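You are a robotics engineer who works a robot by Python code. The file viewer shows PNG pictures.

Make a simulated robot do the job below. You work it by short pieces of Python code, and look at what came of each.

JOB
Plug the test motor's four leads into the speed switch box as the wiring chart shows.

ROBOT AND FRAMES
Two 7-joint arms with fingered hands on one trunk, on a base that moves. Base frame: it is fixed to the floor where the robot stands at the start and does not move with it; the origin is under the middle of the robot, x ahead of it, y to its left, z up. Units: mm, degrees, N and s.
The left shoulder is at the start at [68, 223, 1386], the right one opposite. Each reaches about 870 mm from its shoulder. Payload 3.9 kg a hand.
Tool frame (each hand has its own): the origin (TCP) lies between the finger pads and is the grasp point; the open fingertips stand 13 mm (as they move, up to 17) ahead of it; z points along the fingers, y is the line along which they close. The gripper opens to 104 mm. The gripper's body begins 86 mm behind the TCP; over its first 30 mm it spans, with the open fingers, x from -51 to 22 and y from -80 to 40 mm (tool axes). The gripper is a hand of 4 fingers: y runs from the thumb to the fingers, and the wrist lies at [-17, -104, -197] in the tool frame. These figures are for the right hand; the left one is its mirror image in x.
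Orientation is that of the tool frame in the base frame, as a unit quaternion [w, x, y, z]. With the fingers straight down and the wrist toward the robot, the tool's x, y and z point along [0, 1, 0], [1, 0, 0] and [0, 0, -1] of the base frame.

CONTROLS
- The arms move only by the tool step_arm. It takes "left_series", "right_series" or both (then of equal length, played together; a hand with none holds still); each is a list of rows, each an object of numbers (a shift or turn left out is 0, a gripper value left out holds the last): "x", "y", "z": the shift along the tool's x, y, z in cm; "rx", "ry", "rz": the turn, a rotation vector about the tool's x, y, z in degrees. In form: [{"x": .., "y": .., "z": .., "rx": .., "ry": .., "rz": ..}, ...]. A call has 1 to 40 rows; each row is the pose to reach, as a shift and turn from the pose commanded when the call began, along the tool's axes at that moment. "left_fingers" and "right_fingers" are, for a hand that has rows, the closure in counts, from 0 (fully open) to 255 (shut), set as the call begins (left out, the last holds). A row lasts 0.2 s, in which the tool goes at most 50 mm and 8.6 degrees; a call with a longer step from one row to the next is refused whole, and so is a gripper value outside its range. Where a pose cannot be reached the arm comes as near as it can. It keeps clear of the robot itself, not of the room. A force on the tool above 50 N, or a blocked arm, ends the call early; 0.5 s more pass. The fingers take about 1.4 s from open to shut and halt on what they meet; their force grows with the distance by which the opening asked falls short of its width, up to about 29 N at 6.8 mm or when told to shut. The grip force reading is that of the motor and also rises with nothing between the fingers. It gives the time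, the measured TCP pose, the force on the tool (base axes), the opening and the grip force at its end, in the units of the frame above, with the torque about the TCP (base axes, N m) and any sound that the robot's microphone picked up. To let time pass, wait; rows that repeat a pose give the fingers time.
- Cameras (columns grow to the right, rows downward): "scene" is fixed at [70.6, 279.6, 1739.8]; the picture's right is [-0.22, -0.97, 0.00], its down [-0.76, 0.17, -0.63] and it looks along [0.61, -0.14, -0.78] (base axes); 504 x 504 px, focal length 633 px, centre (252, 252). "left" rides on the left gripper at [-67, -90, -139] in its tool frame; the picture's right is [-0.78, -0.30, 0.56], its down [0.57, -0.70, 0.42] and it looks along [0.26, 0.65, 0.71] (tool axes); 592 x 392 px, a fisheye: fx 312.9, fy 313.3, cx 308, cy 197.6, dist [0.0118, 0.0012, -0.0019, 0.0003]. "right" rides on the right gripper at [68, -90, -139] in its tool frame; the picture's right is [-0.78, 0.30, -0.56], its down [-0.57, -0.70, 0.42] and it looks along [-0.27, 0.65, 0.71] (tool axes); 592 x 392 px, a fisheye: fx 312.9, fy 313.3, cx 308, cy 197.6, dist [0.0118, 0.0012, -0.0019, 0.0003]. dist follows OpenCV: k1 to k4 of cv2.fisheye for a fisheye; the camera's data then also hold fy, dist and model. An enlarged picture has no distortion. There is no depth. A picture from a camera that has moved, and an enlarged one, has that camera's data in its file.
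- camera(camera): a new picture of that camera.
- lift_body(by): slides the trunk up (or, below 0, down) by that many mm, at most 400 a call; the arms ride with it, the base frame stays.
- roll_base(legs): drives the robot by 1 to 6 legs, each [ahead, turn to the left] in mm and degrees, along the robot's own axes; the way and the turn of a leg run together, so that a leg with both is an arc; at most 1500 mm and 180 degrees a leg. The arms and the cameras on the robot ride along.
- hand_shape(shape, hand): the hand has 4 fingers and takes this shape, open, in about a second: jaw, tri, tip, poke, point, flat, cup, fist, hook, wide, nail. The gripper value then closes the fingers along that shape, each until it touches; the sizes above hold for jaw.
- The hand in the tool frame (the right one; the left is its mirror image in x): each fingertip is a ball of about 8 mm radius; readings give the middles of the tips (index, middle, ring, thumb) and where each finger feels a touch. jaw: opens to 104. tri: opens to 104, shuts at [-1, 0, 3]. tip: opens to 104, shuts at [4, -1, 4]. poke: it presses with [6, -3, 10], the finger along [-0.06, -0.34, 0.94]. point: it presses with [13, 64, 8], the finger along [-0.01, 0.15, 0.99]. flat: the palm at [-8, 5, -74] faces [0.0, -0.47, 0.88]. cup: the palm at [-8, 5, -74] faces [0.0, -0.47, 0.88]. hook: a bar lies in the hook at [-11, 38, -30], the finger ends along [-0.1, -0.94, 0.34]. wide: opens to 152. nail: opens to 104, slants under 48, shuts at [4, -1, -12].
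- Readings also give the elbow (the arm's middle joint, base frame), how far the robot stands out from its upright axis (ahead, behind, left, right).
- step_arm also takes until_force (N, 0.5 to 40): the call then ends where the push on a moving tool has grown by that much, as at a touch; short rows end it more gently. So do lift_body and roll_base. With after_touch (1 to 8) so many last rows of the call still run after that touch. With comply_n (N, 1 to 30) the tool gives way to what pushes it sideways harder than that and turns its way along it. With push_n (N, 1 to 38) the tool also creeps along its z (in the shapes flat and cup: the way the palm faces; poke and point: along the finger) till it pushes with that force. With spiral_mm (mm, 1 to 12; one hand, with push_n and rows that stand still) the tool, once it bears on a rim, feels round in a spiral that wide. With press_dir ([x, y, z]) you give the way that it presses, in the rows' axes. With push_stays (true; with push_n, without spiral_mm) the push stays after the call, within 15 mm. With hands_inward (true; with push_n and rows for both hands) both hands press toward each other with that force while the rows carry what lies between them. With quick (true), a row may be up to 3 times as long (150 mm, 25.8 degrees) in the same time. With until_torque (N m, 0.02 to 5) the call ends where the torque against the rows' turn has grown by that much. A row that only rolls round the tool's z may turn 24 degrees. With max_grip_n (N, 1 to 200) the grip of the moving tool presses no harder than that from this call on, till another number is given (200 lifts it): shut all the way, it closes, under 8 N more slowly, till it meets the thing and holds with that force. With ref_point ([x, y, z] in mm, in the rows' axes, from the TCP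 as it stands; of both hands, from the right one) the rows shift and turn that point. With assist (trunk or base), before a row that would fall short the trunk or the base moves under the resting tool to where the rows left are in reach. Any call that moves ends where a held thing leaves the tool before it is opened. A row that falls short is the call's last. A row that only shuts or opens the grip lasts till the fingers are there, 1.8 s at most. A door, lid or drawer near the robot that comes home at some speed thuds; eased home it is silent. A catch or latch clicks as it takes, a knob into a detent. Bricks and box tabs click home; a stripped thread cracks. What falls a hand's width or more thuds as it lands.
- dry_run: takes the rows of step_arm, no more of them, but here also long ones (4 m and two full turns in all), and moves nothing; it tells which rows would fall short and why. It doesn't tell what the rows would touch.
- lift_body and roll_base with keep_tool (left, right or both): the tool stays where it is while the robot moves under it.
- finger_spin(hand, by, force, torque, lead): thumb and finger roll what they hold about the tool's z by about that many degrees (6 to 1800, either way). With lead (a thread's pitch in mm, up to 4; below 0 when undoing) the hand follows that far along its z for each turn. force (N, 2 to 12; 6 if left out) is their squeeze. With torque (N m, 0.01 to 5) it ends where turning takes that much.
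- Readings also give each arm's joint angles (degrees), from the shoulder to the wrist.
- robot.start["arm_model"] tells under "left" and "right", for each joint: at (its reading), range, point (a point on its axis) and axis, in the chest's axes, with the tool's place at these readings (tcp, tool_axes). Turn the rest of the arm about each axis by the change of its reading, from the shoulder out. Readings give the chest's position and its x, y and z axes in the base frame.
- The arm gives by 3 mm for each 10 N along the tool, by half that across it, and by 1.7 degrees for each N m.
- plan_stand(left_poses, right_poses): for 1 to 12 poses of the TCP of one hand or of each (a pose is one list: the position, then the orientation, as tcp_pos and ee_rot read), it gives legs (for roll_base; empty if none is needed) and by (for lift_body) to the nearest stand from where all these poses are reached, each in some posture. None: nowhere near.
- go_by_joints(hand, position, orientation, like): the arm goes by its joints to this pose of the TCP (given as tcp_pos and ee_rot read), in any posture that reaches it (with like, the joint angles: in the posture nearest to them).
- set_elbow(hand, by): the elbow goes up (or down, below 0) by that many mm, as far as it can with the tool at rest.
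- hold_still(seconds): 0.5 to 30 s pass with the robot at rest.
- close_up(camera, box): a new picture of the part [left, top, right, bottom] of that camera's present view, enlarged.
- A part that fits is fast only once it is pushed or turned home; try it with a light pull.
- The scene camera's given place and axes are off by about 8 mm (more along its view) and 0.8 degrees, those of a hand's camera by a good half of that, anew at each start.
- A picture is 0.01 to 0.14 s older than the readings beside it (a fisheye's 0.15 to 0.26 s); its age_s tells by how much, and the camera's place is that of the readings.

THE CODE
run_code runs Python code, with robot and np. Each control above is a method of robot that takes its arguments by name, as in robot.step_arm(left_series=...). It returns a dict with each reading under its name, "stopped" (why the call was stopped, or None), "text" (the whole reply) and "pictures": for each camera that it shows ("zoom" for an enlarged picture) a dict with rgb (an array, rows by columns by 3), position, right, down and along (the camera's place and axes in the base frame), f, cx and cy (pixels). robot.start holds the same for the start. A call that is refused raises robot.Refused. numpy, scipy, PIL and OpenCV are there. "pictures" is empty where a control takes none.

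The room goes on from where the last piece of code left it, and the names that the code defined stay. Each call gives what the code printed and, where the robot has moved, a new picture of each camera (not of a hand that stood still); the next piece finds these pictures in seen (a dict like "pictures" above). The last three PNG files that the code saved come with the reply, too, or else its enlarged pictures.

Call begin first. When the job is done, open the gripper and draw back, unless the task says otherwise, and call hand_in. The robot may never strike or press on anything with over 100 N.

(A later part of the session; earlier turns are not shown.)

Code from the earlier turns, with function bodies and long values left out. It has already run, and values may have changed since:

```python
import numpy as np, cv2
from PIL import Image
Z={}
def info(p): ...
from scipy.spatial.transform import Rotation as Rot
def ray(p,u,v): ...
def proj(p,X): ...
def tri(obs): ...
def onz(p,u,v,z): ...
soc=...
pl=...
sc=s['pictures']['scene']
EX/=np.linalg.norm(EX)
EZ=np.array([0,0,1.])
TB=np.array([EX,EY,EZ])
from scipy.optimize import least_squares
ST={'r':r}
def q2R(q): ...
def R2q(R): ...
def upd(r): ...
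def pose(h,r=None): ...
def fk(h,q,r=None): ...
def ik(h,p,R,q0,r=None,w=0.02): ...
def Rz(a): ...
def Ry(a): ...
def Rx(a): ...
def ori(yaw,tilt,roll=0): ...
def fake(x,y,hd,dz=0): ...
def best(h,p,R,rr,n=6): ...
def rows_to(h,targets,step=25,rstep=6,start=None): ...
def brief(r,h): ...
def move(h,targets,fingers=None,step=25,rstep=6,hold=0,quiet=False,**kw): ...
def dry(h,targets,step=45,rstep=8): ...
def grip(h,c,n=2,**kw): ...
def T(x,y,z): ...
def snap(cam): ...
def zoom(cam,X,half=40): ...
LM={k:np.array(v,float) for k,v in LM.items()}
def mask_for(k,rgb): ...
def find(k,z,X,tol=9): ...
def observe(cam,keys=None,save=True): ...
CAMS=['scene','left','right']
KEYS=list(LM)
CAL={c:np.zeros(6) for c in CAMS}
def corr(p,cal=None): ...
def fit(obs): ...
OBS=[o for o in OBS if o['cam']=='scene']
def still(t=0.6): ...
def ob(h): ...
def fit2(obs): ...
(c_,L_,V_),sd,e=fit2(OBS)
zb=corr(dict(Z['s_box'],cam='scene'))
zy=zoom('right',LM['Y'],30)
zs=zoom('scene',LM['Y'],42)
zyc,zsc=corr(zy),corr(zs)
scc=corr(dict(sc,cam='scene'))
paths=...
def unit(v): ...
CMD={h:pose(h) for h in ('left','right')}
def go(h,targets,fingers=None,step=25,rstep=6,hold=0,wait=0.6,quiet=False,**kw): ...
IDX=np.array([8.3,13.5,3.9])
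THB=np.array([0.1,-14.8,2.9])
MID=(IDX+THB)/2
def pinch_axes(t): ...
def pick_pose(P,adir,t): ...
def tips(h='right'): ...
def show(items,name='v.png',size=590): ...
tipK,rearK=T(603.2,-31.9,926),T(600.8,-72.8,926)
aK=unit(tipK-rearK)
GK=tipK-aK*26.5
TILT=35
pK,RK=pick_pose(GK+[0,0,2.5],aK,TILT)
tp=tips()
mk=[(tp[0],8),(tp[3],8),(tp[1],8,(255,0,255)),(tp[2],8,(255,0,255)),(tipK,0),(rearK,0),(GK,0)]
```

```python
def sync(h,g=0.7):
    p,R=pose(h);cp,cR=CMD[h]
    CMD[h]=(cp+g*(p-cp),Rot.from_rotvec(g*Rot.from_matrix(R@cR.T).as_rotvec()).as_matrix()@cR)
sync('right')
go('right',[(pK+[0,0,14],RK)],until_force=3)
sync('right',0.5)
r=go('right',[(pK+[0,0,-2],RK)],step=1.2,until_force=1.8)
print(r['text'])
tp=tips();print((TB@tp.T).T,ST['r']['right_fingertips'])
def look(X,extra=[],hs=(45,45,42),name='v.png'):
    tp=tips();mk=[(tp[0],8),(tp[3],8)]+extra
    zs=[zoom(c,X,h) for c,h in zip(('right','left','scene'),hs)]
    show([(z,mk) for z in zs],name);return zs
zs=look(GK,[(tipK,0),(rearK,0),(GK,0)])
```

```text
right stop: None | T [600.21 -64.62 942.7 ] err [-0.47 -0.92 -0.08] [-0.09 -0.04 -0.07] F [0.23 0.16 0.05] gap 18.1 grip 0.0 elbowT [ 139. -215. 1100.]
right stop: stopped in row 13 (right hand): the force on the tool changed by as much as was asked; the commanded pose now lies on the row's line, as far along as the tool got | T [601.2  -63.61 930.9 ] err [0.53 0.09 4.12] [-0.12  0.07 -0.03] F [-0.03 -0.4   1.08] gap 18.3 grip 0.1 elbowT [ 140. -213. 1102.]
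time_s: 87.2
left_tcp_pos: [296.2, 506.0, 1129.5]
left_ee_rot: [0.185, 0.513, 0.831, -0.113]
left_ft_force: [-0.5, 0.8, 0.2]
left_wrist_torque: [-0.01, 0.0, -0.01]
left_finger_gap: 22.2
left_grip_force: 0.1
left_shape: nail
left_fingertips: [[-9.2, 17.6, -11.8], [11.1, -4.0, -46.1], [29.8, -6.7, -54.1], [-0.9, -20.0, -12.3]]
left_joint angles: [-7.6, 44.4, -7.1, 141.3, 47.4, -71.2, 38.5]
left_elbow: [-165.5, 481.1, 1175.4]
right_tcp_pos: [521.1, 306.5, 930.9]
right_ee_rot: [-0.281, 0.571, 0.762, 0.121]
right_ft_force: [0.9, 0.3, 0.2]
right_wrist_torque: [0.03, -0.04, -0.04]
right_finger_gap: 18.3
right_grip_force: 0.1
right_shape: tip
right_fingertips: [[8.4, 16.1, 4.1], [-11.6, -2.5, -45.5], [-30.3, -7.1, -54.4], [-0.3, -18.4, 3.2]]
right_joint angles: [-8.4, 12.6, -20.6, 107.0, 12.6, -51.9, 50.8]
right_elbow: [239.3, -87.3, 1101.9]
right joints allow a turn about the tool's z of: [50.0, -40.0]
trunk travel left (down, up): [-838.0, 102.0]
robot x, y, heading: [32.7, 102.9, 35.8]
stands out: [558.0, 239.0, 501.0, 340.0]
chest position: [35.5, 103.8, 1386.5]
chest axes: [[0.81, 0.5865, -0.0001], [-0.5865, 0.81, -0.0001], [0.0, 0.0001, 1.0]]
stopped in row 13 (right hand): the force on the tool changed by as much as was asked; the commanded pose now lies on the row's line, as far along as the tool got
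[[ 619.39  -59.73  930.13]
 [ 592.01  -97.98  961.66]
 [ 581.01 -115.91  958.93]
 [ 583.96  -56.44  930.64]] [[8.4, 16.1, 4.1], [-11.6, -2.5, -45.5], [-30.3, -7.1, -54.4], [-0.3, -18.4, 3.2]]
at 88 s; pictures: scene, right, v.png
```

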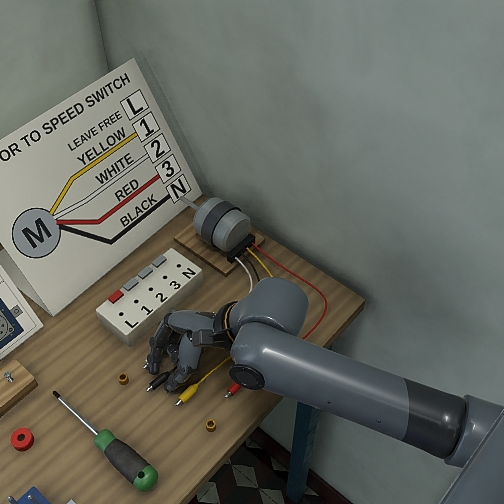

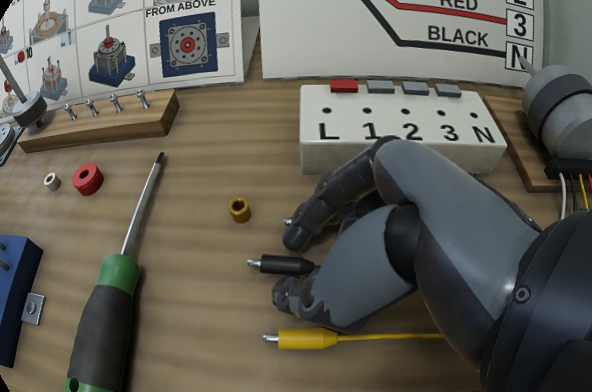

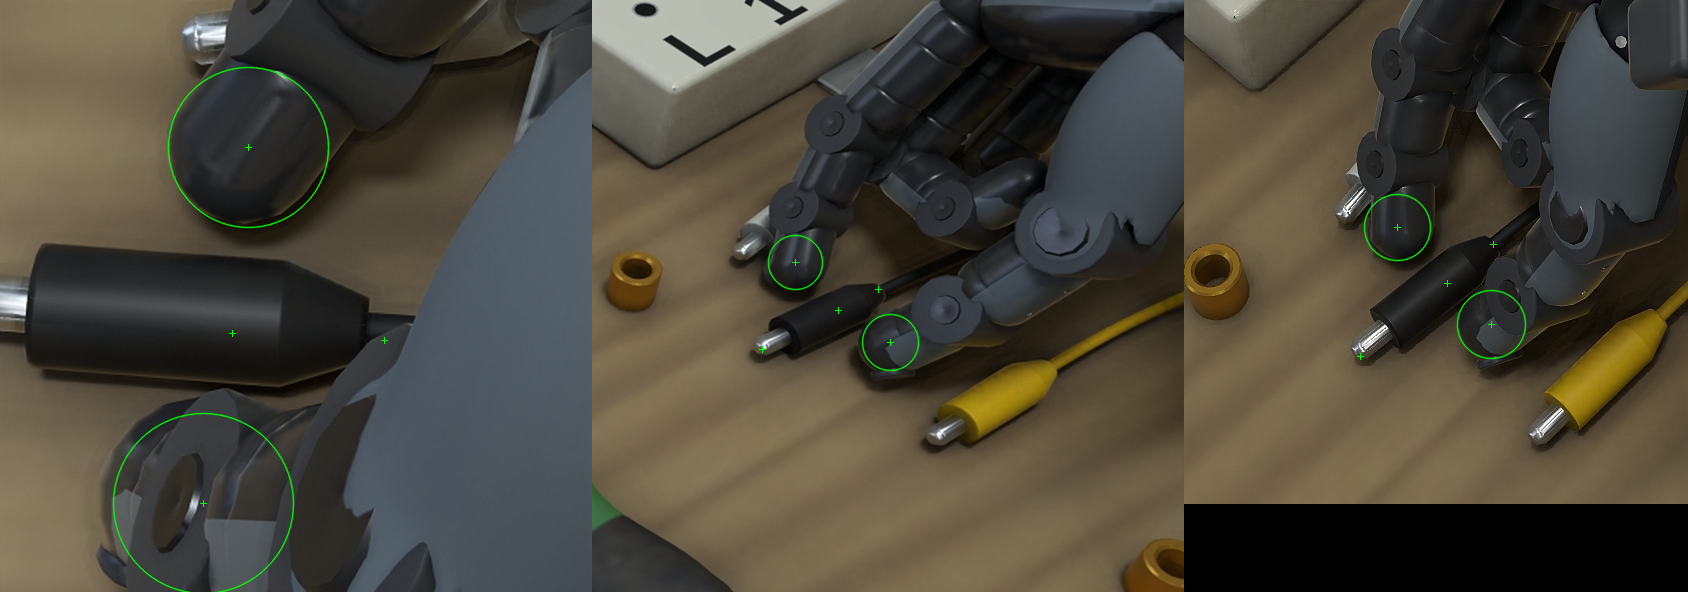

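```python
def rot_about(h,P,axis,deg,shift=(0,0,0),base=None):
    p,R=base or CMD[h];Q=Rot.from_rotvec(unit(axis)*np.radians(deg)).as_matrix()
    return (P+Q@(p-P)+np.array(shift,float),Q@R)
go('right',[rot_about('right',tp[3],aK,4,(0,0,1.0))],fingers=214)
p,R=CMD['right']
go('right',[(p+[0,0,-4],R)],step=0.8,until_force=1.8)
print((TB@tips().T).T)
r=grip('right',255,n=3,max_grip_n=7); still()
print([l for l in r['text'].split('\n') if l.startswith('right')])
print((TB@tips().T).T)
zs=look(GK,[(tipK,0),(rearK,0),(GK,0)])
```

```text
right stop: None | T [601.27 -64.53 931.8 ] err [ 0.09 -0.92  1.13] [ 0.12 -0.01  0.  ] F [ 0.76 -0.    2.03] gap 17.1 grip 0.1 elbowT [ 149. -220. 1098.]
right stop: stopped in row 2 (right hand): the force on the tool changed by as much as was asked; the commanded pose now lies on the row's line, as far along as the tool got | T [599.86 -64.24 932.4 ] err [-1.31 -0.63  5.73] [ 0.26 -0.08 -0.02] F [-0.    0.08  0.74] gap 16.3 grip 0.1 elbowT [ 150. -215. 1098.]
[[ 617.46  -60.83  930.32]
 [ 592.78  -98.87  963.42]
 [ 581.61 -116.78  961.29]
 [ 584.67  -57.17  933.46]]
right c 255 gap 6.1 grip 6.9 tips [[8.0, 8.7, 3.7], [-10.7, -2.5, -55.1], [-30.3, -7.2, -61.2], [-0.8, -10.0, 2.2]] F [0.1, -0.2, 0.4] None
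['right_tcp_pos: [520.2, 305.4, 932.4]', 'right_ee_rot: [-0.294, 0.579, 0.755, 0.091]', 'right_ft_force: [0.1, -0.2, 0.4]', 'right_mean force: [0.24, -0.24, 0.51]', 'right_wrist_torque: [0.05, 0.02, -0.02]', 'right_finger_gap: 6.1', 'right_grip_force: 6.9', 'right_shape: tip', 'right_fingertips: [[8.0, 8.7, 3.7], [-10.7, -2.5, -55.1], [-30.3, -7.2, -61.2], [-0.8, -10.0, 2.2]]', 'right_touch: [[3.6, 4.0, 5.8], -, -, [0.0, -4.2, 4.8]]', 'right_joint angles: [-6.3, 12.8, -20.1, 106.7, 14.7, -57.0, 51.8]', 'right_elbow: [248.0, -83.7, 1098.2]', "right joints allow a turn about the tool's z of: [60.0, -210.0]"]
[[ 611.03  -58.51  932.13]
 [ 593.03 -105.88  973.26]
 [ 583.35 -122.71  968.49]
 [ 590.4   -60.39  932.31]]
at 93 s; pictures: scene, right, v.png
```

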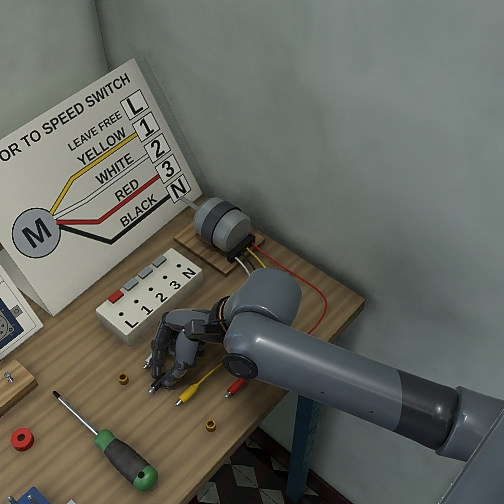

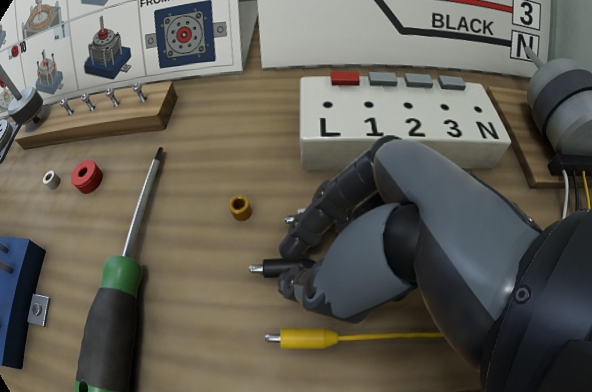

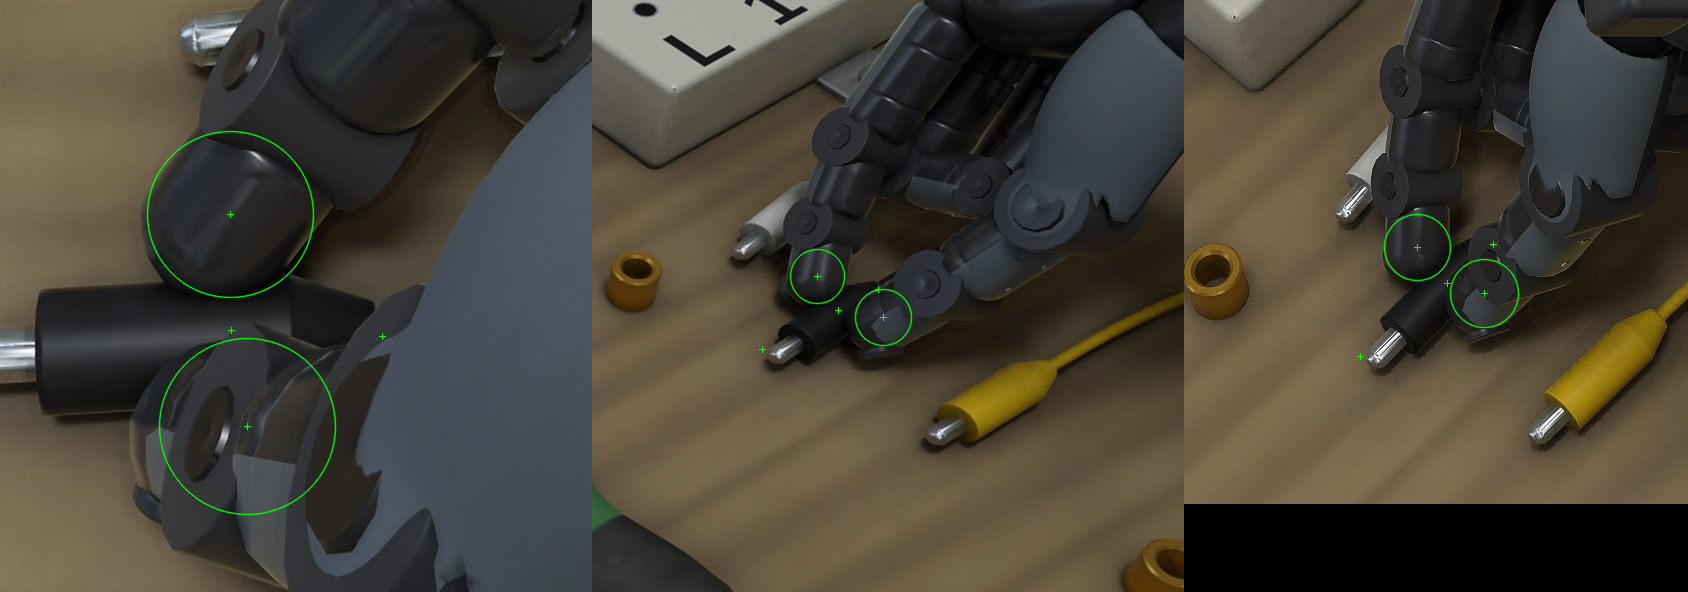

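```python
grip('right',205,n=3)
go('right',[(pK+T(0,0,7),RK)])
p,R=rot_about('right',GK,aK,1.0,(0,0,-7),base=(pK+T(0,0,7),RK))
go('right',[(p,R)],step=1,until_force=2)
print((TB@tips().T).T)
def pdir(h,d): return [float(t) for t in CMD[h][1].T@np.array(d,float)]
r=upd(robot.step_arm(right_series=[dict(x=0)]*4,push_n=4,press_dir=pdir('right',[0,0,-1])));print(r['stopped'],r['right_ft_force'],r.get('right_mean force'),r.get('right_touch'))
print((TB@tips().T).T)
zs=look(GK,[(tipK,0),(rearK,0),(GK,0)],hs=(45,30,42))
```

```text
right c 205 gap 21.5 grip 0.1 tips [[7.3, 16.9, 3.6], [-11.4, -4.0, -45.7], [-30.6, -7.2, -53.9], [0.0, -18.9, 3.0]] F [-1.5, -0.2, 0.0] None
right stop: None | T [601.35 -61.73 935.8 ] err [0.67 1.97 0.02] [-0.15 -0.2  -0.03] F [0.13 0.   0.12] gap 21.1 grip 0.0 elbowT [ 138. -212. 1102.]
right stop: stopped in row 7 (right hand): the force on the tool changed by as much as was asked; the commanded pose now lies on the row's line, as far along as the tool got | T [600.67 -62.48 932.4 ] err [-0.17  1.23  3.61] [ 0.03 -0.32 -0.17] F [-0.58 -0.02  1.81] gap 20.1 grip 0.0 elbowT [ 144. -213. 1100.]
[[ 619.84  -58.81  931.28]
 [ 590.37  -96.44  963.62]
 [ 580.49 -114.73  959.89]
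 [ 582.83  -55.13  932.89]]
None [0.8, -1.1, 4.5] [-0.21, -0.36, 3.2] [[4.7, 17.9, 13.6], None, None, None]
[[ 619.93  -58.86  931.26]
 [ 590.34  -96.55  963.43]
 [ 580.48 -114.84  959.63]
 [ 582.9   -55.2   932.73]]
at 99 s; pictures: scene, right, v.png
```

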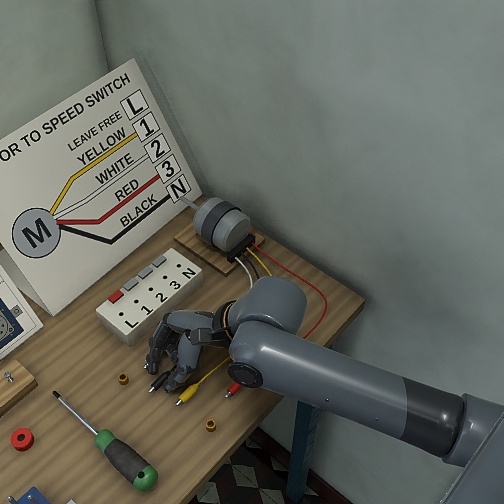

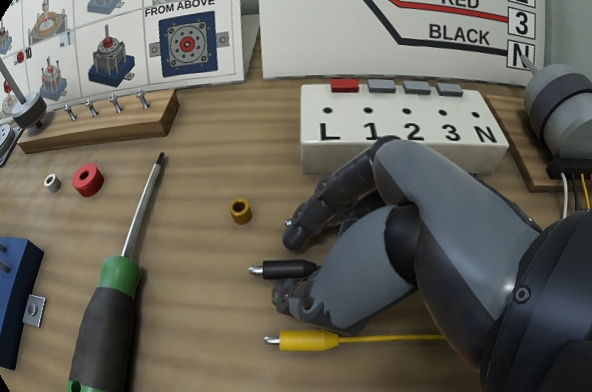

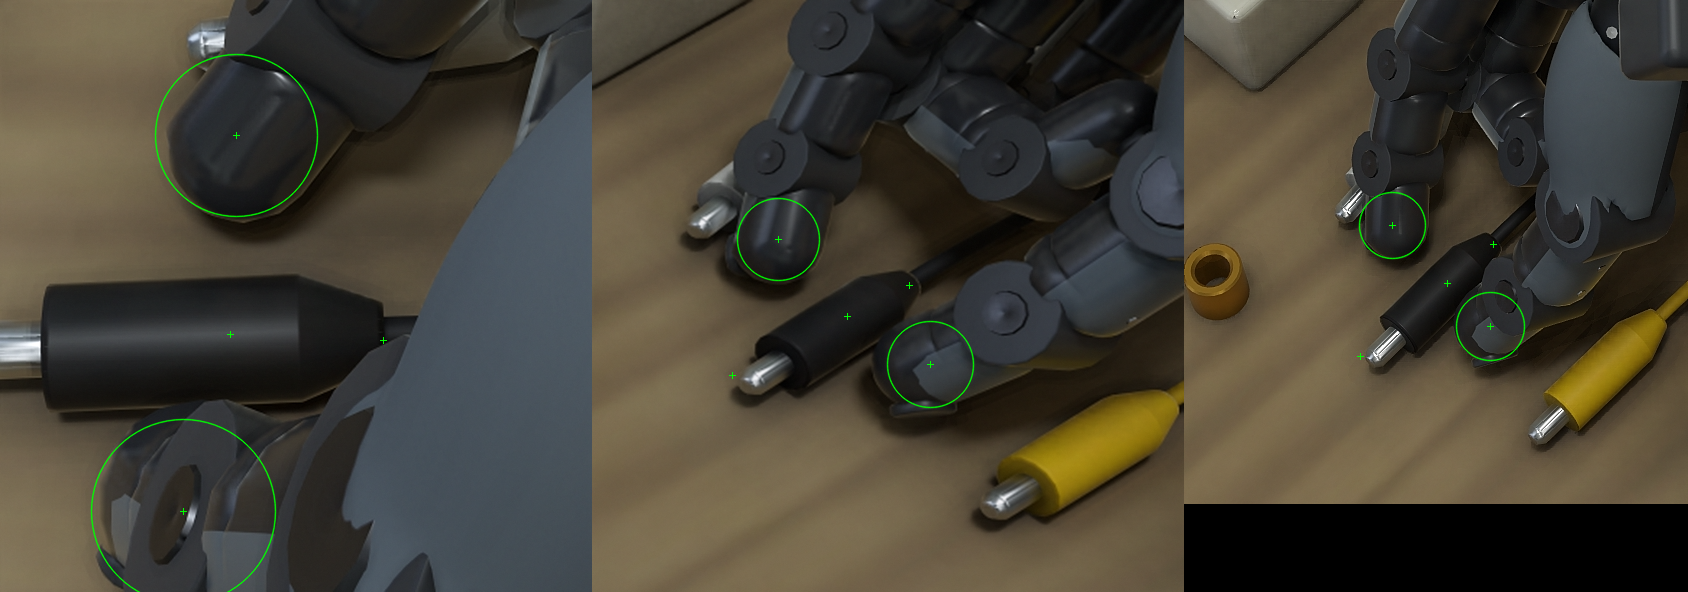

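```python
zsc=corr(zs[2]);zl=corr(zs[1])
t1=tri([(zsc,188,365),(zl,150,386)]);t2=tri([(zsc,306,242),(zl,318,283)]);print(TB@t1[0],t1[1],TB@t2[0],t2[1])
tipK=onz(zsc,187.5,365.5,926.3);rearK=onz(zsc,306,242,926.3);print(TB@tipK,TB@rearK)
aK=unit(tipK-rearK);GK=tipK-aK*26
IDX=np.array([8.0,12,3.8]);THB=np.array([-0.2,-13.5,2.6]);MID=(IDX+THB)/2
TILT=43
pK,RK=pick_pose(GK+[0,0,2.5],aK,TILT)
CMD['right']=pose('right')
p,R=CMD['right']
go('right',[(p+[0,0,10],R),(pK+[0,0,12],RK)],fingers=210,step=5,rstep=2,until_force=3)
sync('right',0.4)
r=go('right',[(pK+[0,0,-2],RK)],step=1,until_force=2)
r=upd(robot.step_arm(right_series=[dict(x=0)]*4,push_n=3.5,press_dir=pdir('right',[0,0,-1])));print(r['stopped'],r['right_ft_force'],r.get('right_mean force'),r.get('right_touch'))
print((TB@tips().T).T)
zs=look(GK,[(tipK,0),(rearK,0),(GK,0)],hs=(45,40,42))
```

```text
[600.88 -32.86 923.77] [0.37 0.37] [600.63 -72.04 927.66] [0.32 0.32]
[599.29 -31.95 926.3 ] [601.62 -72.54 926.3 ]
right stop: None | T [601.34 -63.09 937.9 ] err [ 0.89 -0.12 -2.45] [-0.17  0.38 -0.05] F [-0.08  0.17 -0.06] gap 19.2 grip 0.0 elbowT [ 152. -241. 1107.]
right stop: stopped in row 9 (right hand): the force on the tool changed by as much as was asked; the commanded pose now lies on the row's line, as far along as the tool got | T [601.84 -63.09 931.  ] err [ 1.39 -0.11  4.65] [-0.27  0.22 -0.04] F [-0.44  0.29  1.16] gap 19.3 grip 0.1 elbowT [ 151. -236. 1105.]
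None [0.8, -0.9, 5.8] [0.11, 0.14, 3.2] [[4.2, 16.9, 12.6], None, [-38.6, 25.9, -28.1], None]
[[ 621.1   -57.13  927.99]
 [ 596.97 -101.36  955.17]
 [ 588.67 -119.72  948.83]
 [ 587.18  -56.5   930.23]]
at 106 s; pictures: scene, right, v.png
```

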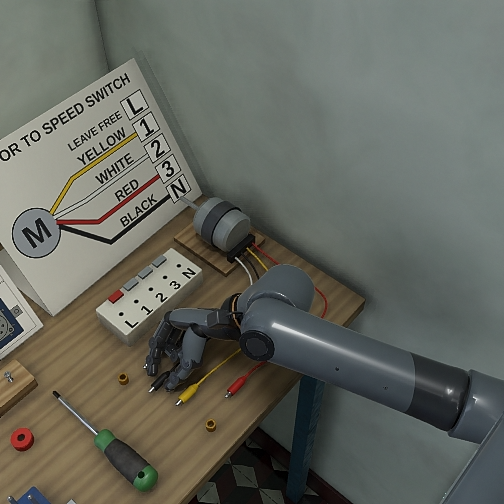

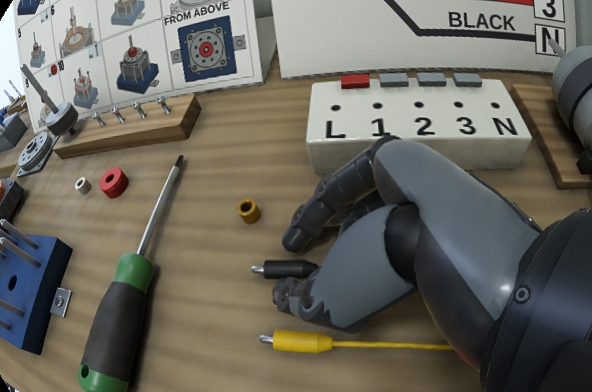

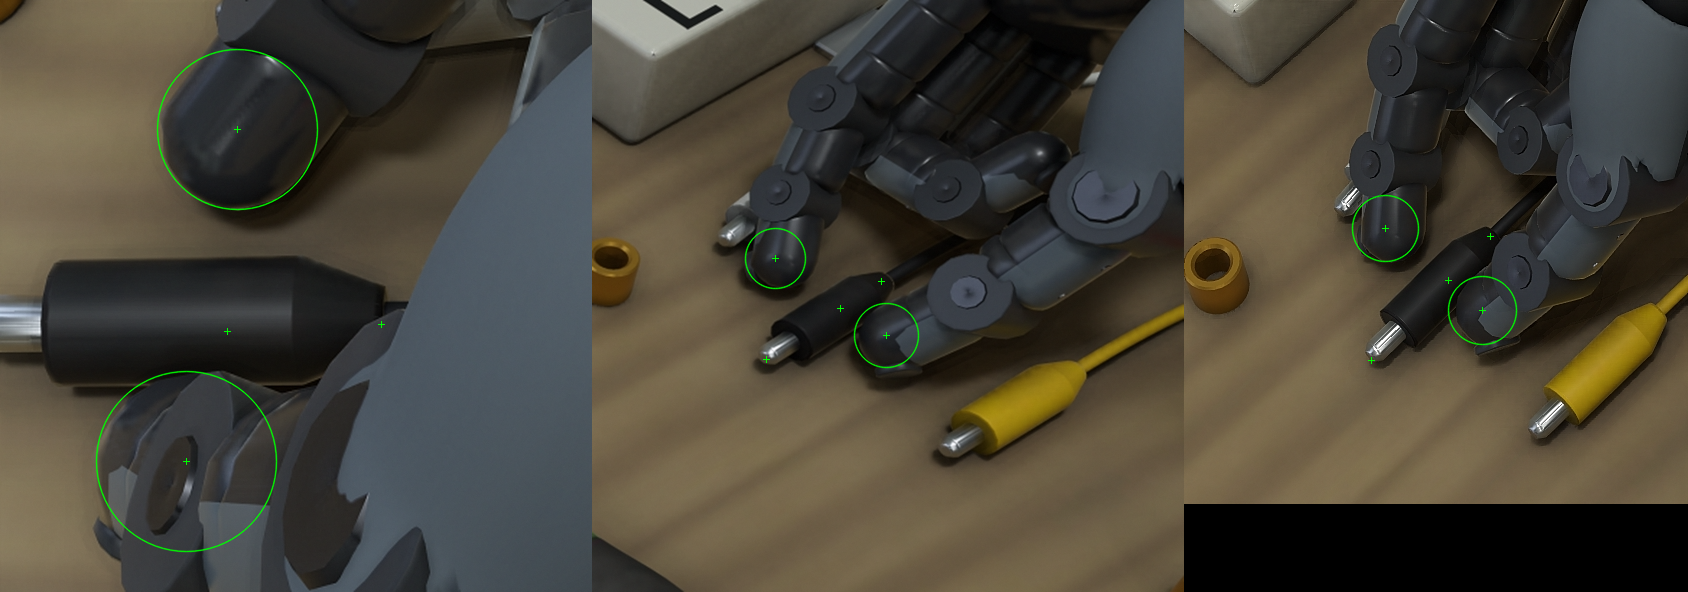

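```python
def rl(r,h='right'): print({k[len(h)+1:]:r[k] for k in r if k.startswith(h) and any(t in k for t in ('force','gap','tips','touch','torque'))},r['stopped'])
r=upd(robot.step_arm(right_series=[dict(x=0)]*8,right_fingers=255,max_grip_n=7,push_n=3,press_dir=pdir('right',[0,0,-1])));rl(r)
rl(still())
CMD['right']=pose('right')
print((TB@tips().T).T)
zs=look(GK,[(tipK,0),(rearK,0),(GK,0)],hs=(45,40,42))
```

```text
{'ft_force': [-0.5, 0.1, 2.9], 'mean force': [-0.52, -0.55, 2.94], 'wrist_torque': [0.0, 0.07, -0.01], 'finger_gap': 4.8, 'grip_force': 6.9, 'fingertips': [[7.1, 7.1, 3.6], [-11.1, -2.5, -57.3], [-30.0, -4.5, -64.0], [-0.8, -13.7, 2.8]], 'touch': [[4.2, 3.1, 5.9], None, None, [-1.6, -9.6, 7.0]]} None
{'ft_force': [-0.1, 0.3, 3.0], 'mean force': [-0.6, -0.69, 3.08], 'wrist_torque': [-0.03, 0.07, -0.03], 'finger_gap': 4.8, 'grip_force': 6.6, 'fingertips': [[7.1, 7.1, 3.6], [-11.1, -2.5, -57.3], [-30.0, -4.5, -64.0], [-0.8, -13.7, 2.8]], 'touch': [[4.0, 2.0, 6.0], None, None, [-2.2, -10.2, 7.5]]} None
[[ 610.56  -55.9   930.91]
 [ 596.44 -108.86  964.5 ]
 [ 589.43 -126.25  957.1 ]
 [ 588.4   -57.91  930.1 ]]
at 109 s; pictures: scene, right, v.png
```

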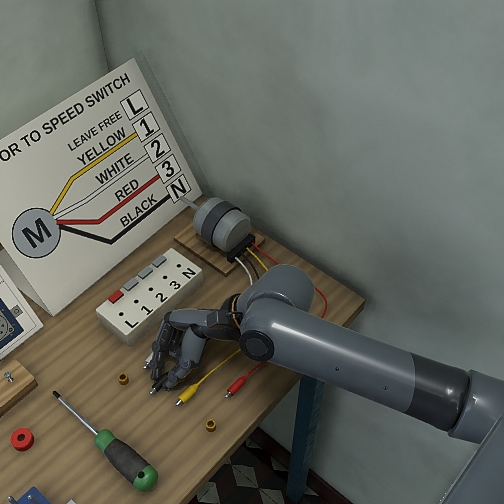

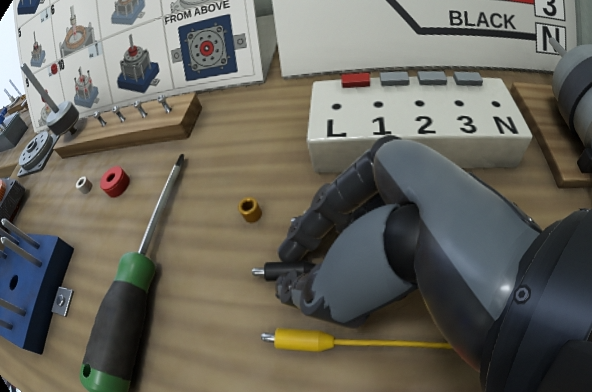

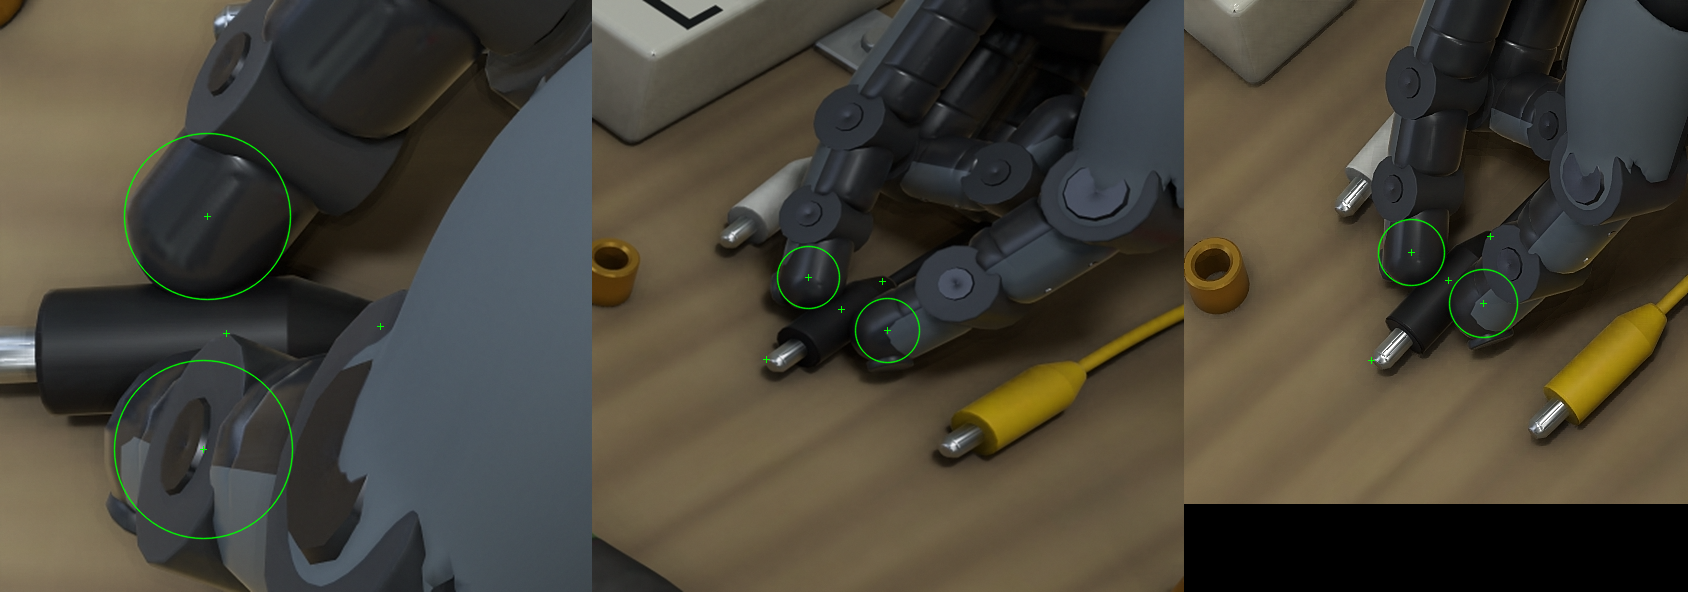

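```python
p,R=CMD['right']
r=go('right',[(p+[0,0,30],R)],step=5);rl(ST['r'])
print((TB@tips().T).T)
zs=look(GK+[0,0,28],[],hs=(45,40,42))
```

```text
right stop: None | T [600.36 -63.74 958.4 ] err [-1.45 -1.79 -1.7 ] [ 0.05 -0.04 -0.19] F [ 0.18 -0.14  0.  ] gap 4.0 grip 2.8 elbowT [ 149. -239. 1104.]
{'ft_force': [-0.6, 0.3, -0.5], 'mean force': [0.23, -0.01, 0.0], 'wrist_torque': [-0.01, 0.01, -0.01], 'finger_gap': 4.0, 'grip_force': 2.8, 'fingertips': [[7.2, 8.2, 5.4], [-11.4, -4.0, -53.3], [-29.6, -5.2, -61.5], [0.3, -13.1, 3.1]], 'touch': [[4.2, 4.7, 6.6], None, None, [-0.1, -6.6, 5.3]]} None
[[ 610.22  -56.62  957.79]
 [ 593.29 -107.8   989.95]
 [ 587.19 -125.87  983.94]
 [ 587.84  -58.8   958.8 ]]
at 111 s; pictures: scene, right, v.png
```

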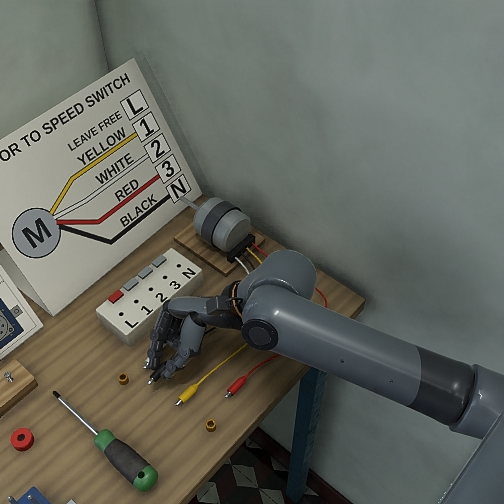

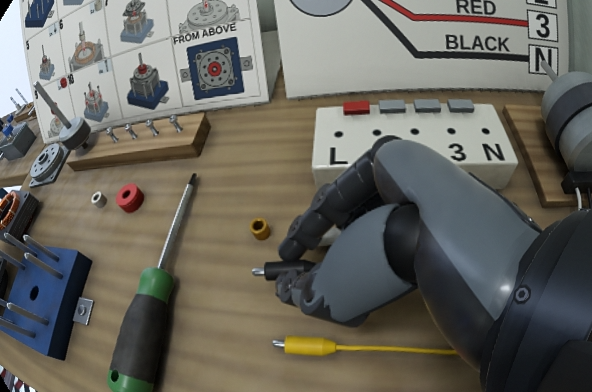

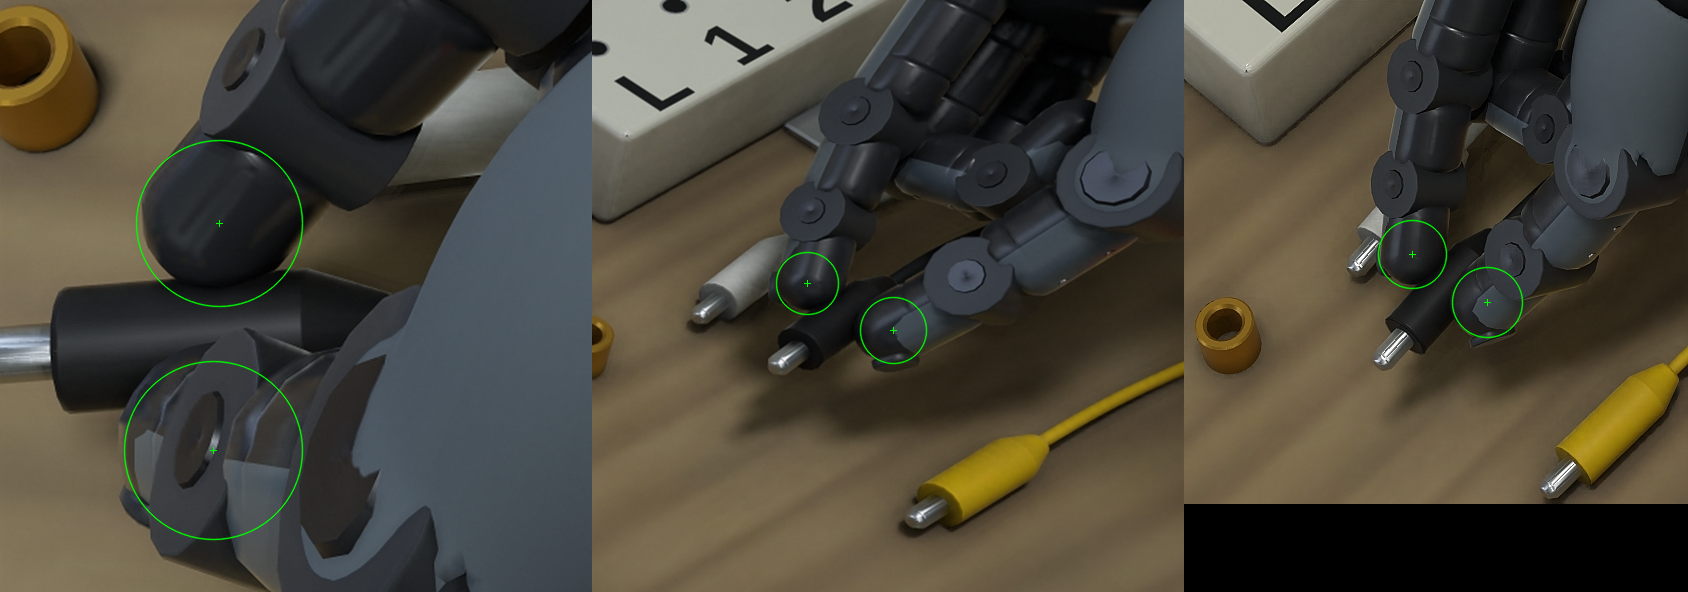

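```python
p,R=CMD['right']
r=go('right',[(p+[0,0,-21],R)],step=5);rl(ST['r'])
for g in (10,14,19):
    r=upd(robot.step_arm(right_series=[dict(x=0)]*4,right_fingers=255,max_grip_n=g));rl(r)
rl(still(1))
zs=look(GK+[0,0,8],[],hs=(45,40,42))
```

```text
right stop: None | T [601.87 -62.87 939.  ] err [ 0.07 -0.92 -0.1 ] [ 0.05 -0.04 -0.19] F [-0.03  0.07 -0.18] gap 4.0 grip 3.2 elbowT [ 150. -240. 1105.]
{'ft_force': [-0.8, 0.0, -0.1], 'mean force': [-0.07, 0.04, -0.18], 'wrist_torque': [0.02, 0.03, 0.01], 'finger_gap': 4.0, 'grip_force': 3.2, 'fingertips': [[7.2, 8.2, 5.4], [-11.4, -4.0, -53.3], [-29.6, -5.2, -61.5], [0.3, -13.1, 3.1]], 'touch': [[4.2, 3.3, 6.2], None, None, [0.3, -7.5, 5.8]]} None
{'ft_force': [0.8, -0.4, 0.0], 'mean force': [0.16, -0.26, -0.12], 'wrist_torque': [0.04, 0.02, -0.02], 'finger_gap': 2.8, 'grip_force': 4.5, 'fingertips': [[7.2, 8.2, 5.4], [-11.3, -2.7, -53.5], [-29.8, -5.8, -62.7], [-0.8, -12.3, 3.4]], 'touch': [[3.5, 3.1, 5.7], None, None, [0.2, -6.3, 4.5]]} None
{'ft_force': [0.1, 0.1, -0.9], 'mean force': [-0.05, -0.1, -0.18], 'wrist_torque': [-0.02, -0.01, 0.03], 'finger_gap': 1.9, 'grip_force': 6.3, 'fingertips': [[7.3, 6.8, 4.8], [-11.3, -3.0, -57.2], [-29.8, -4.5, -64.9], [-1.0, -11.4, 2.6]], 'touch': [[4.4, 3.0, 6.4], None, None, [-0.8, -5.8, 4.8]]} None
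{'ft_force': [0.5, -0.7, 0.1], 'mean force': [-0.1, 0.12, -0.22], 'wrist_torque': [-0.03, 0.0, 0.01], 'finger_gap': 1.1, 'grip_force': 8.8, 'fingertips': [[7.1, 6.2, 4.1], [-11.3, -3.0, -57.2], [-29.8, -4.5, -64.9], [-0.4, -12.2, 3.5]], 'touch': [[4.2, 3.4, 6.4], None, None, [0.4, -5.8, 4.9]]} None
{'ft_force': [0.7, 0.3, -0.5], 'mean force': [-0.06, -0.07, -0.21], 'wrist_torque': [0.0, 0.0, -0.02], 'finger_gap': 1.1, 'grip_force': 8.8, 'fingertips': [[7.1, 6.2, 4.1], [-11.3, -3.0, -57.2], [-29.8, -4.5, -64.9], [-0.4, -12.2, 3.5]], 'touch': [[4.2, 3.1, 5.5], None, None, [-0.2, -6.3, 5.5]]} None
at 117 s; pictures: scene, right, v.png
```

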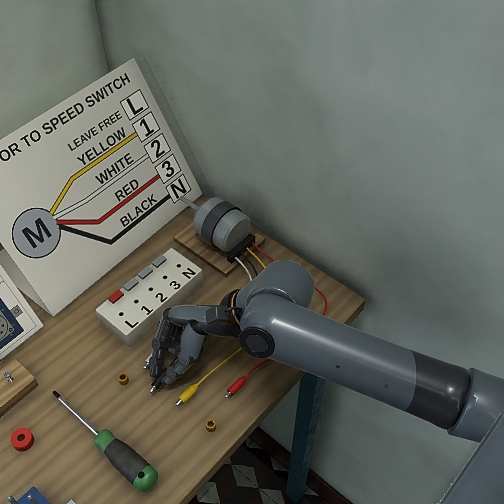

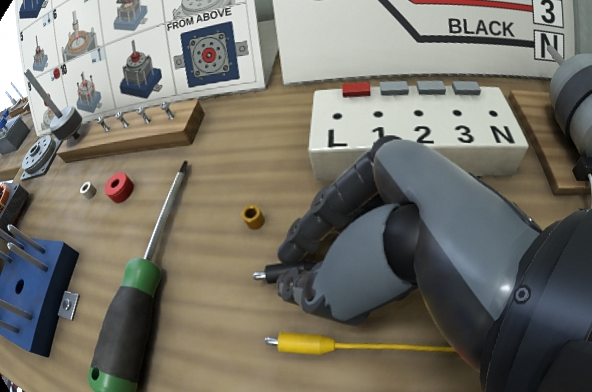

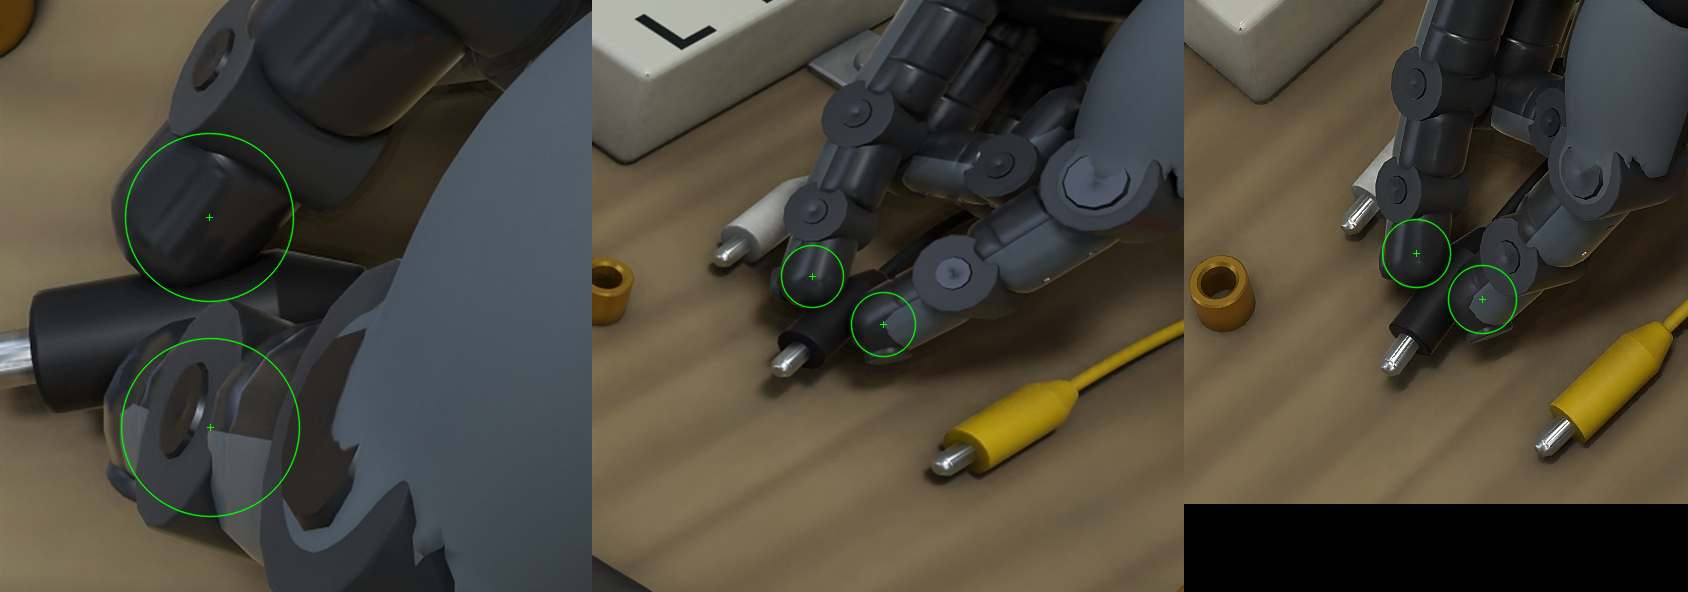

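```python
PROF=[(0,1.2),(1.6,2.7),(9.5,2.7),(9.5,6),(33.5,6),(41.5,2.8)]
def outline(zc,tip,a):
    v=unit(tip-a*15-zc['position']);n=unit(np.cross(a,v));b=np.cross(a,n);L=[]
    for sg in (1,-1): L.append(np.array([proj(zc,tip-a*s_+sg*n*r_) for s_,r_ in PROF]))
    for s_,r_ in (PROF[0],PROF[3],PROF[4],PROF[5]): L.append(np.array([proj(zc,tip-a*s_+r_*(n*np.cos(t)+b*np.sin(t))) for t in np.linspace(0,2*np.pi,33)]))
    return L
def draw(zs,plugs=[],pts=[],name='v.png',grid=False):
    ims=[]
    for z in zs:
        zc=corr(z);im=z['rgb'].copy();im=(255*(im/255.)**0.75).astype(np.uint8)
        for tip,a in plugs:
            for l in outline(zc,tip,a): cv2.polylines(im,[np.round(l*8).astype(np.int32)],False,(0,255,0),1,cv2.LINE_AA,3)
        for X in pts:
            uv=proj(zc,X)
            if np.all(np.abs(uv)<5000): cv2.drawMarker(im,tuple(int(round(t)) for t in uv),(255,0,255),cv2.MARKER_CROSS,9,1)
        ims.append(cv2.copyMakeBorder(im,0,600-im.shape[0],0,600-im.shape[1],cv2.BORDER_CONSTANT))
    Image.fromarray(np.hstack(ims)).save(name)
def fitplug(cons,tip0,a0):
    # cons: (zoom, kind, u, v, s_or_r); 'pt': axis point s mm behind the tip; 'ln': a point r mm beside the axis
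    cs=[(ray(corr(z),u,v),k,s_) for z,k,u,v,s_ in cons]
    def res(x):
        tip=x[:3];a=unit(x[3:]);o=[]
        for (p,d),k,s_ in cs:
            if k=='pt': w=tip-a*s_-p;o+=list(w-d*(w@d))
            else: o.append(abs(unit(np.cross(a,d))@(tip-p))-s_ if s_ else unit(np.cross(a,d))@(tip-p))
        return np.r_[o,(np.linalg.norm(x[3:])-1)*10,(x[:3]-tip0)*0.01,(x[3:]-a0)*0.2]
    o=least_squares(res,np.r_[tip0,a0]);print('fit res',o.fun[:-7].round(1))
    return o.x[:3],unit(o.x[3:])
tipK,aK=fitplug([(zs[1],'pt',188,369,1.8),(zs[1],'pt',284,279,41),(zs[2],'pt',207,367,1.8),(zs[2],'pt',227,338,9.5),(zs[0],'ln',45,291,6),(zs[0],'ln',270,251,6),(zs[0],'ln',55,411,6)],tipK+[0,0,8],aK)
p,R=pose('right');print(TB@tipK,TB@aK,'tool',R.T@(tipK-p),R.T@aK)
for t in tips()[[0,3]]: w=t-tipK;print('along',-w@aK,'off',TB@(w-aK*(w@aK)))
draw(zs,[(tipK,aK)])
```

```text
fit res [ 0.6  0.3  0.4  0.5  0.3  0.3  0.5  0.5  0.3 -0.   0.6  0.   0.6  0.6 -1.3]
[596.56 -32.45 932.22] [-0.18  0.98 -0.04] tool [15.19 -9.86 25.89] [ 0.61 -0.36  0.71]
along 26.064141606395722 off [8.64 1.77 6.4 ]
along 24.519752204568718 off [-10.83  -1.74   5.3 ]
at 117 s; pictures: v.png
```

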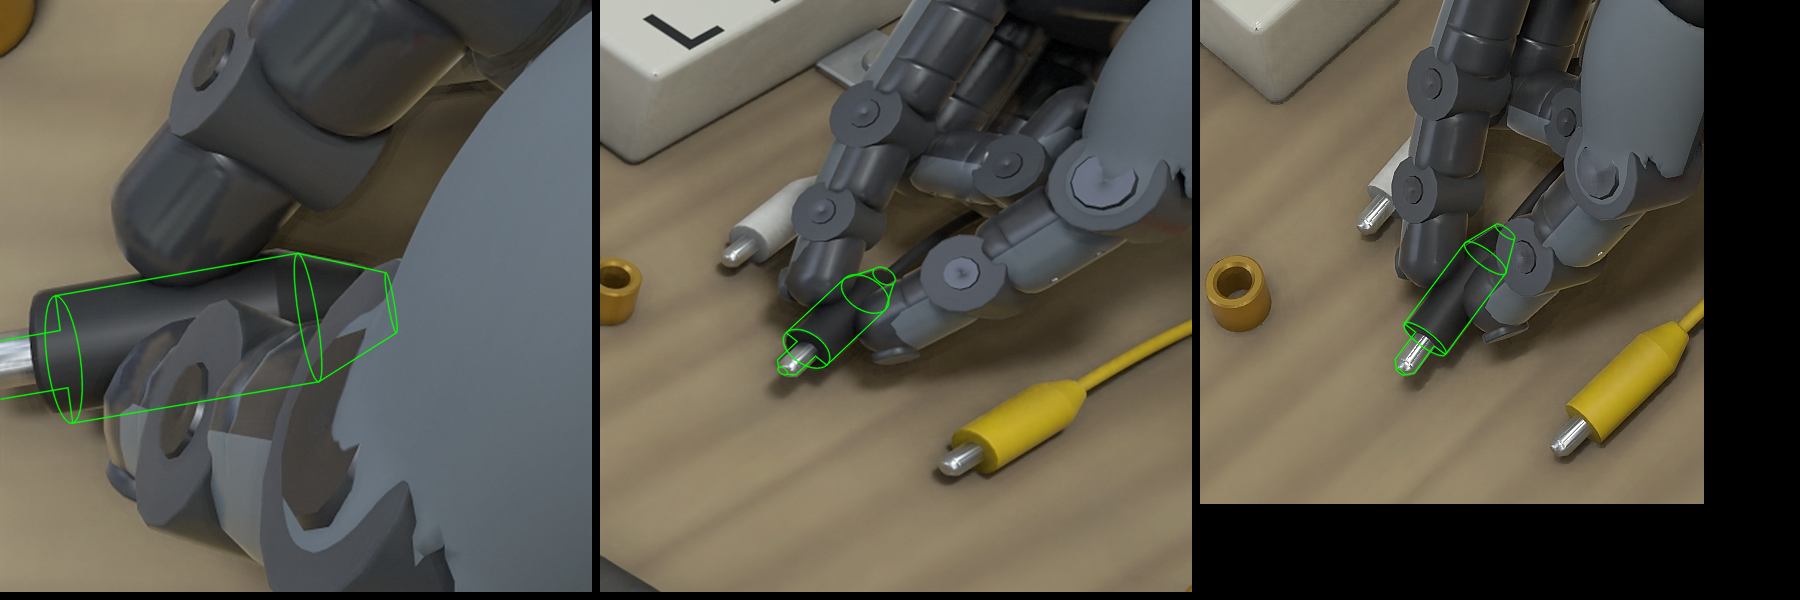

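```python
HOLD={'tip':R.T@(tipK-p),'a':R.T@aK}
def ins_pose(tipW,yaw=0,axis=(0,0,-1)):
    a=HOLD['a'];c=unit(IDX-THB);c=unit(c-a*(c@a));A=unit(axis);C=Rz(yaw)@EX;C=unit(C-A*(C@A))
    R=np.array([C,A,np.cross(C,A)]).T@np.array([c,a,np.cross(c,a)])
    return np.array(tipW,float)-R@HOLD['tip'],R
def held(): p,R=pose('right');return p+R@HOLD['tip'],R@HOLD['a']
BODY={'cam':(73,-90,-139),'wrist':(-17,-104,-197),'mcp':(25,45,-85),'ringkn':(-39,26,-28),'palm':(-51,0,-80),'thumbbase':(25,-60,-60),'idxPIP':(12,42,-35)}
def extents(P): 
    for k,v in BODY.items(): print('  ',k,(TB@(P[0]+P[1]@np.array(v))).round(),end='')
    print()
print('chart foot',TB@onz(scc,50,316,920),TB@onz(scc,203,197,920))
for yw in (0,20,40):
    P=ins_pose(LM['N']+[0,0,-9.5],yw);print(yw,TB@P[0]);extents(P)
    q,e_=ik('right',*P,np.array([28,20,-45,80,-30,-70,30.]));print(q.round(),e_,TB@fk('right',q)[2][3])
p,R=CMD['right']
P1=ins_pose(T(610,-90,945),10);extents(P1)
tg=[(p+[0,0,15],R),P1]
dry('right',tg)
```

```text
chart foot [812.18 -22.39 920.  ] [ 811.61 -360.66  920.  ]
0 [ 710.14 -198.09  977.47]
   cam [638. -34. 999.]   wrist [ 583.  -53. 1090.]   mcp [ 750. -130. 1038.]   ringkn [ 715. -211. 1030.]   palm [ 680. -178. 1065.]   thumbbase [ 657. -128.  983.]   idxPIP [ 749. -173. 1010.]
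[ 22.  19. -42.  72. -42. -79.  59.] 0.004366485580649259 [ 290.3  -229.17 1134.64]
20 [ 708.24 -198.48  977.47]
   cam [584. -69. 999.]   wrist [ 539. -106. 1090.]   mcp [ 722. -121. 1038.]   ringkn [ 717. -208. 1030.]   palm [ 673. -190. 1065.]   thumbbase [ 634. -150.  983.]   idxPIP [ 736. -162. 1010.]
[ 13.  29. -42.  85. -43. -60.  53.] 0.005330228519965487 [ 247.25 -282.53 1136.87]
40 [ 706.58 -199.5   977.47]
   cam [ 545. -120.  999.]   wrist [ 516. -170. 1090.]   mcp [ 693. -122. 1038.]   ringkn [ 719. -206. 1030.]   palm [ 671. -203. 1065.]   thumbbase [ 621. -180.  983.]   idxPIP [ 720. -156. 1010.]
[  6.  37. -37.  90. -42. -35.  48.] 0.00976883315091344 [ 210.77 -319.04 1147.68]
   cam [509.  65. 998.]   wrist [ 458.   36. 1089.]   mcp [ 636.  -11. 1037.]   ringkn [ 616.  -96. 1029.]   palm [ 576.  -70. 1064.]   thumbbase [544. -24. 982.]   idxPIP [ 642.  -54. 1008.]
every row is in reach
right fingertips at the last pose, as now bent (base frame): [[545.0, 301.0, 970.0], [506.0, 306.0, 1022.0], [505.0, 293.0, 1037.0], [532.0, 286.0, 970.0]]
at 117 s; pictures: scene
```

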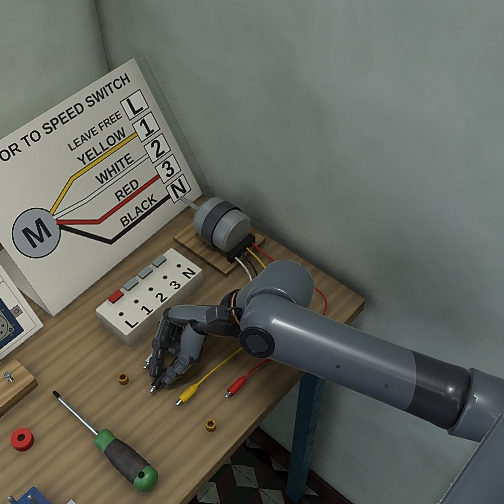

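```python
go('right',tg,step=8,rstep=3.5);rl(ST['r'])
t_,a_=held();print(TB@t_,TB@a_)
def views(X,hs=(50,40,42)): return [zoom(c,X,h) for c,h in zip(('right','left','scene'),hs)]
zs=views(t_-a_*17);draw(zs,[(t_,a_)])
```

```text
right stop: stopped in row 12 (right hand): the held thing left the tool; the commanded pose is now the measured one | T [602.8  -70.52 960.2 ] err [ -6.07  13.99 -15.89] [59.8  11.04 -0.18] F [-0.09  0.09  0.25] gap 0.0 grip 19.5 elbowT [ 155. -222. 1102.]
{'ft_force': [-0.1, 0.1, 0.4], 'mean force': [-0.13, 0.02, 0.25], 'wrist_torque': [0.0, -0.01, -0.02], 'finger_gap': 0.0, 'grip_force': 19.5, 'fingertips': [[7.0, 1.2, 3.4], [-11.3, -3.0, -57.2], [-29.8, -4.5, -64.9], [-1.3, -5.0, 0.8]]} None
[598.52 -46.49 940.15] [-0.16  0.86 -0.49]
at 120 s; pictures: scene, right, v.png
```

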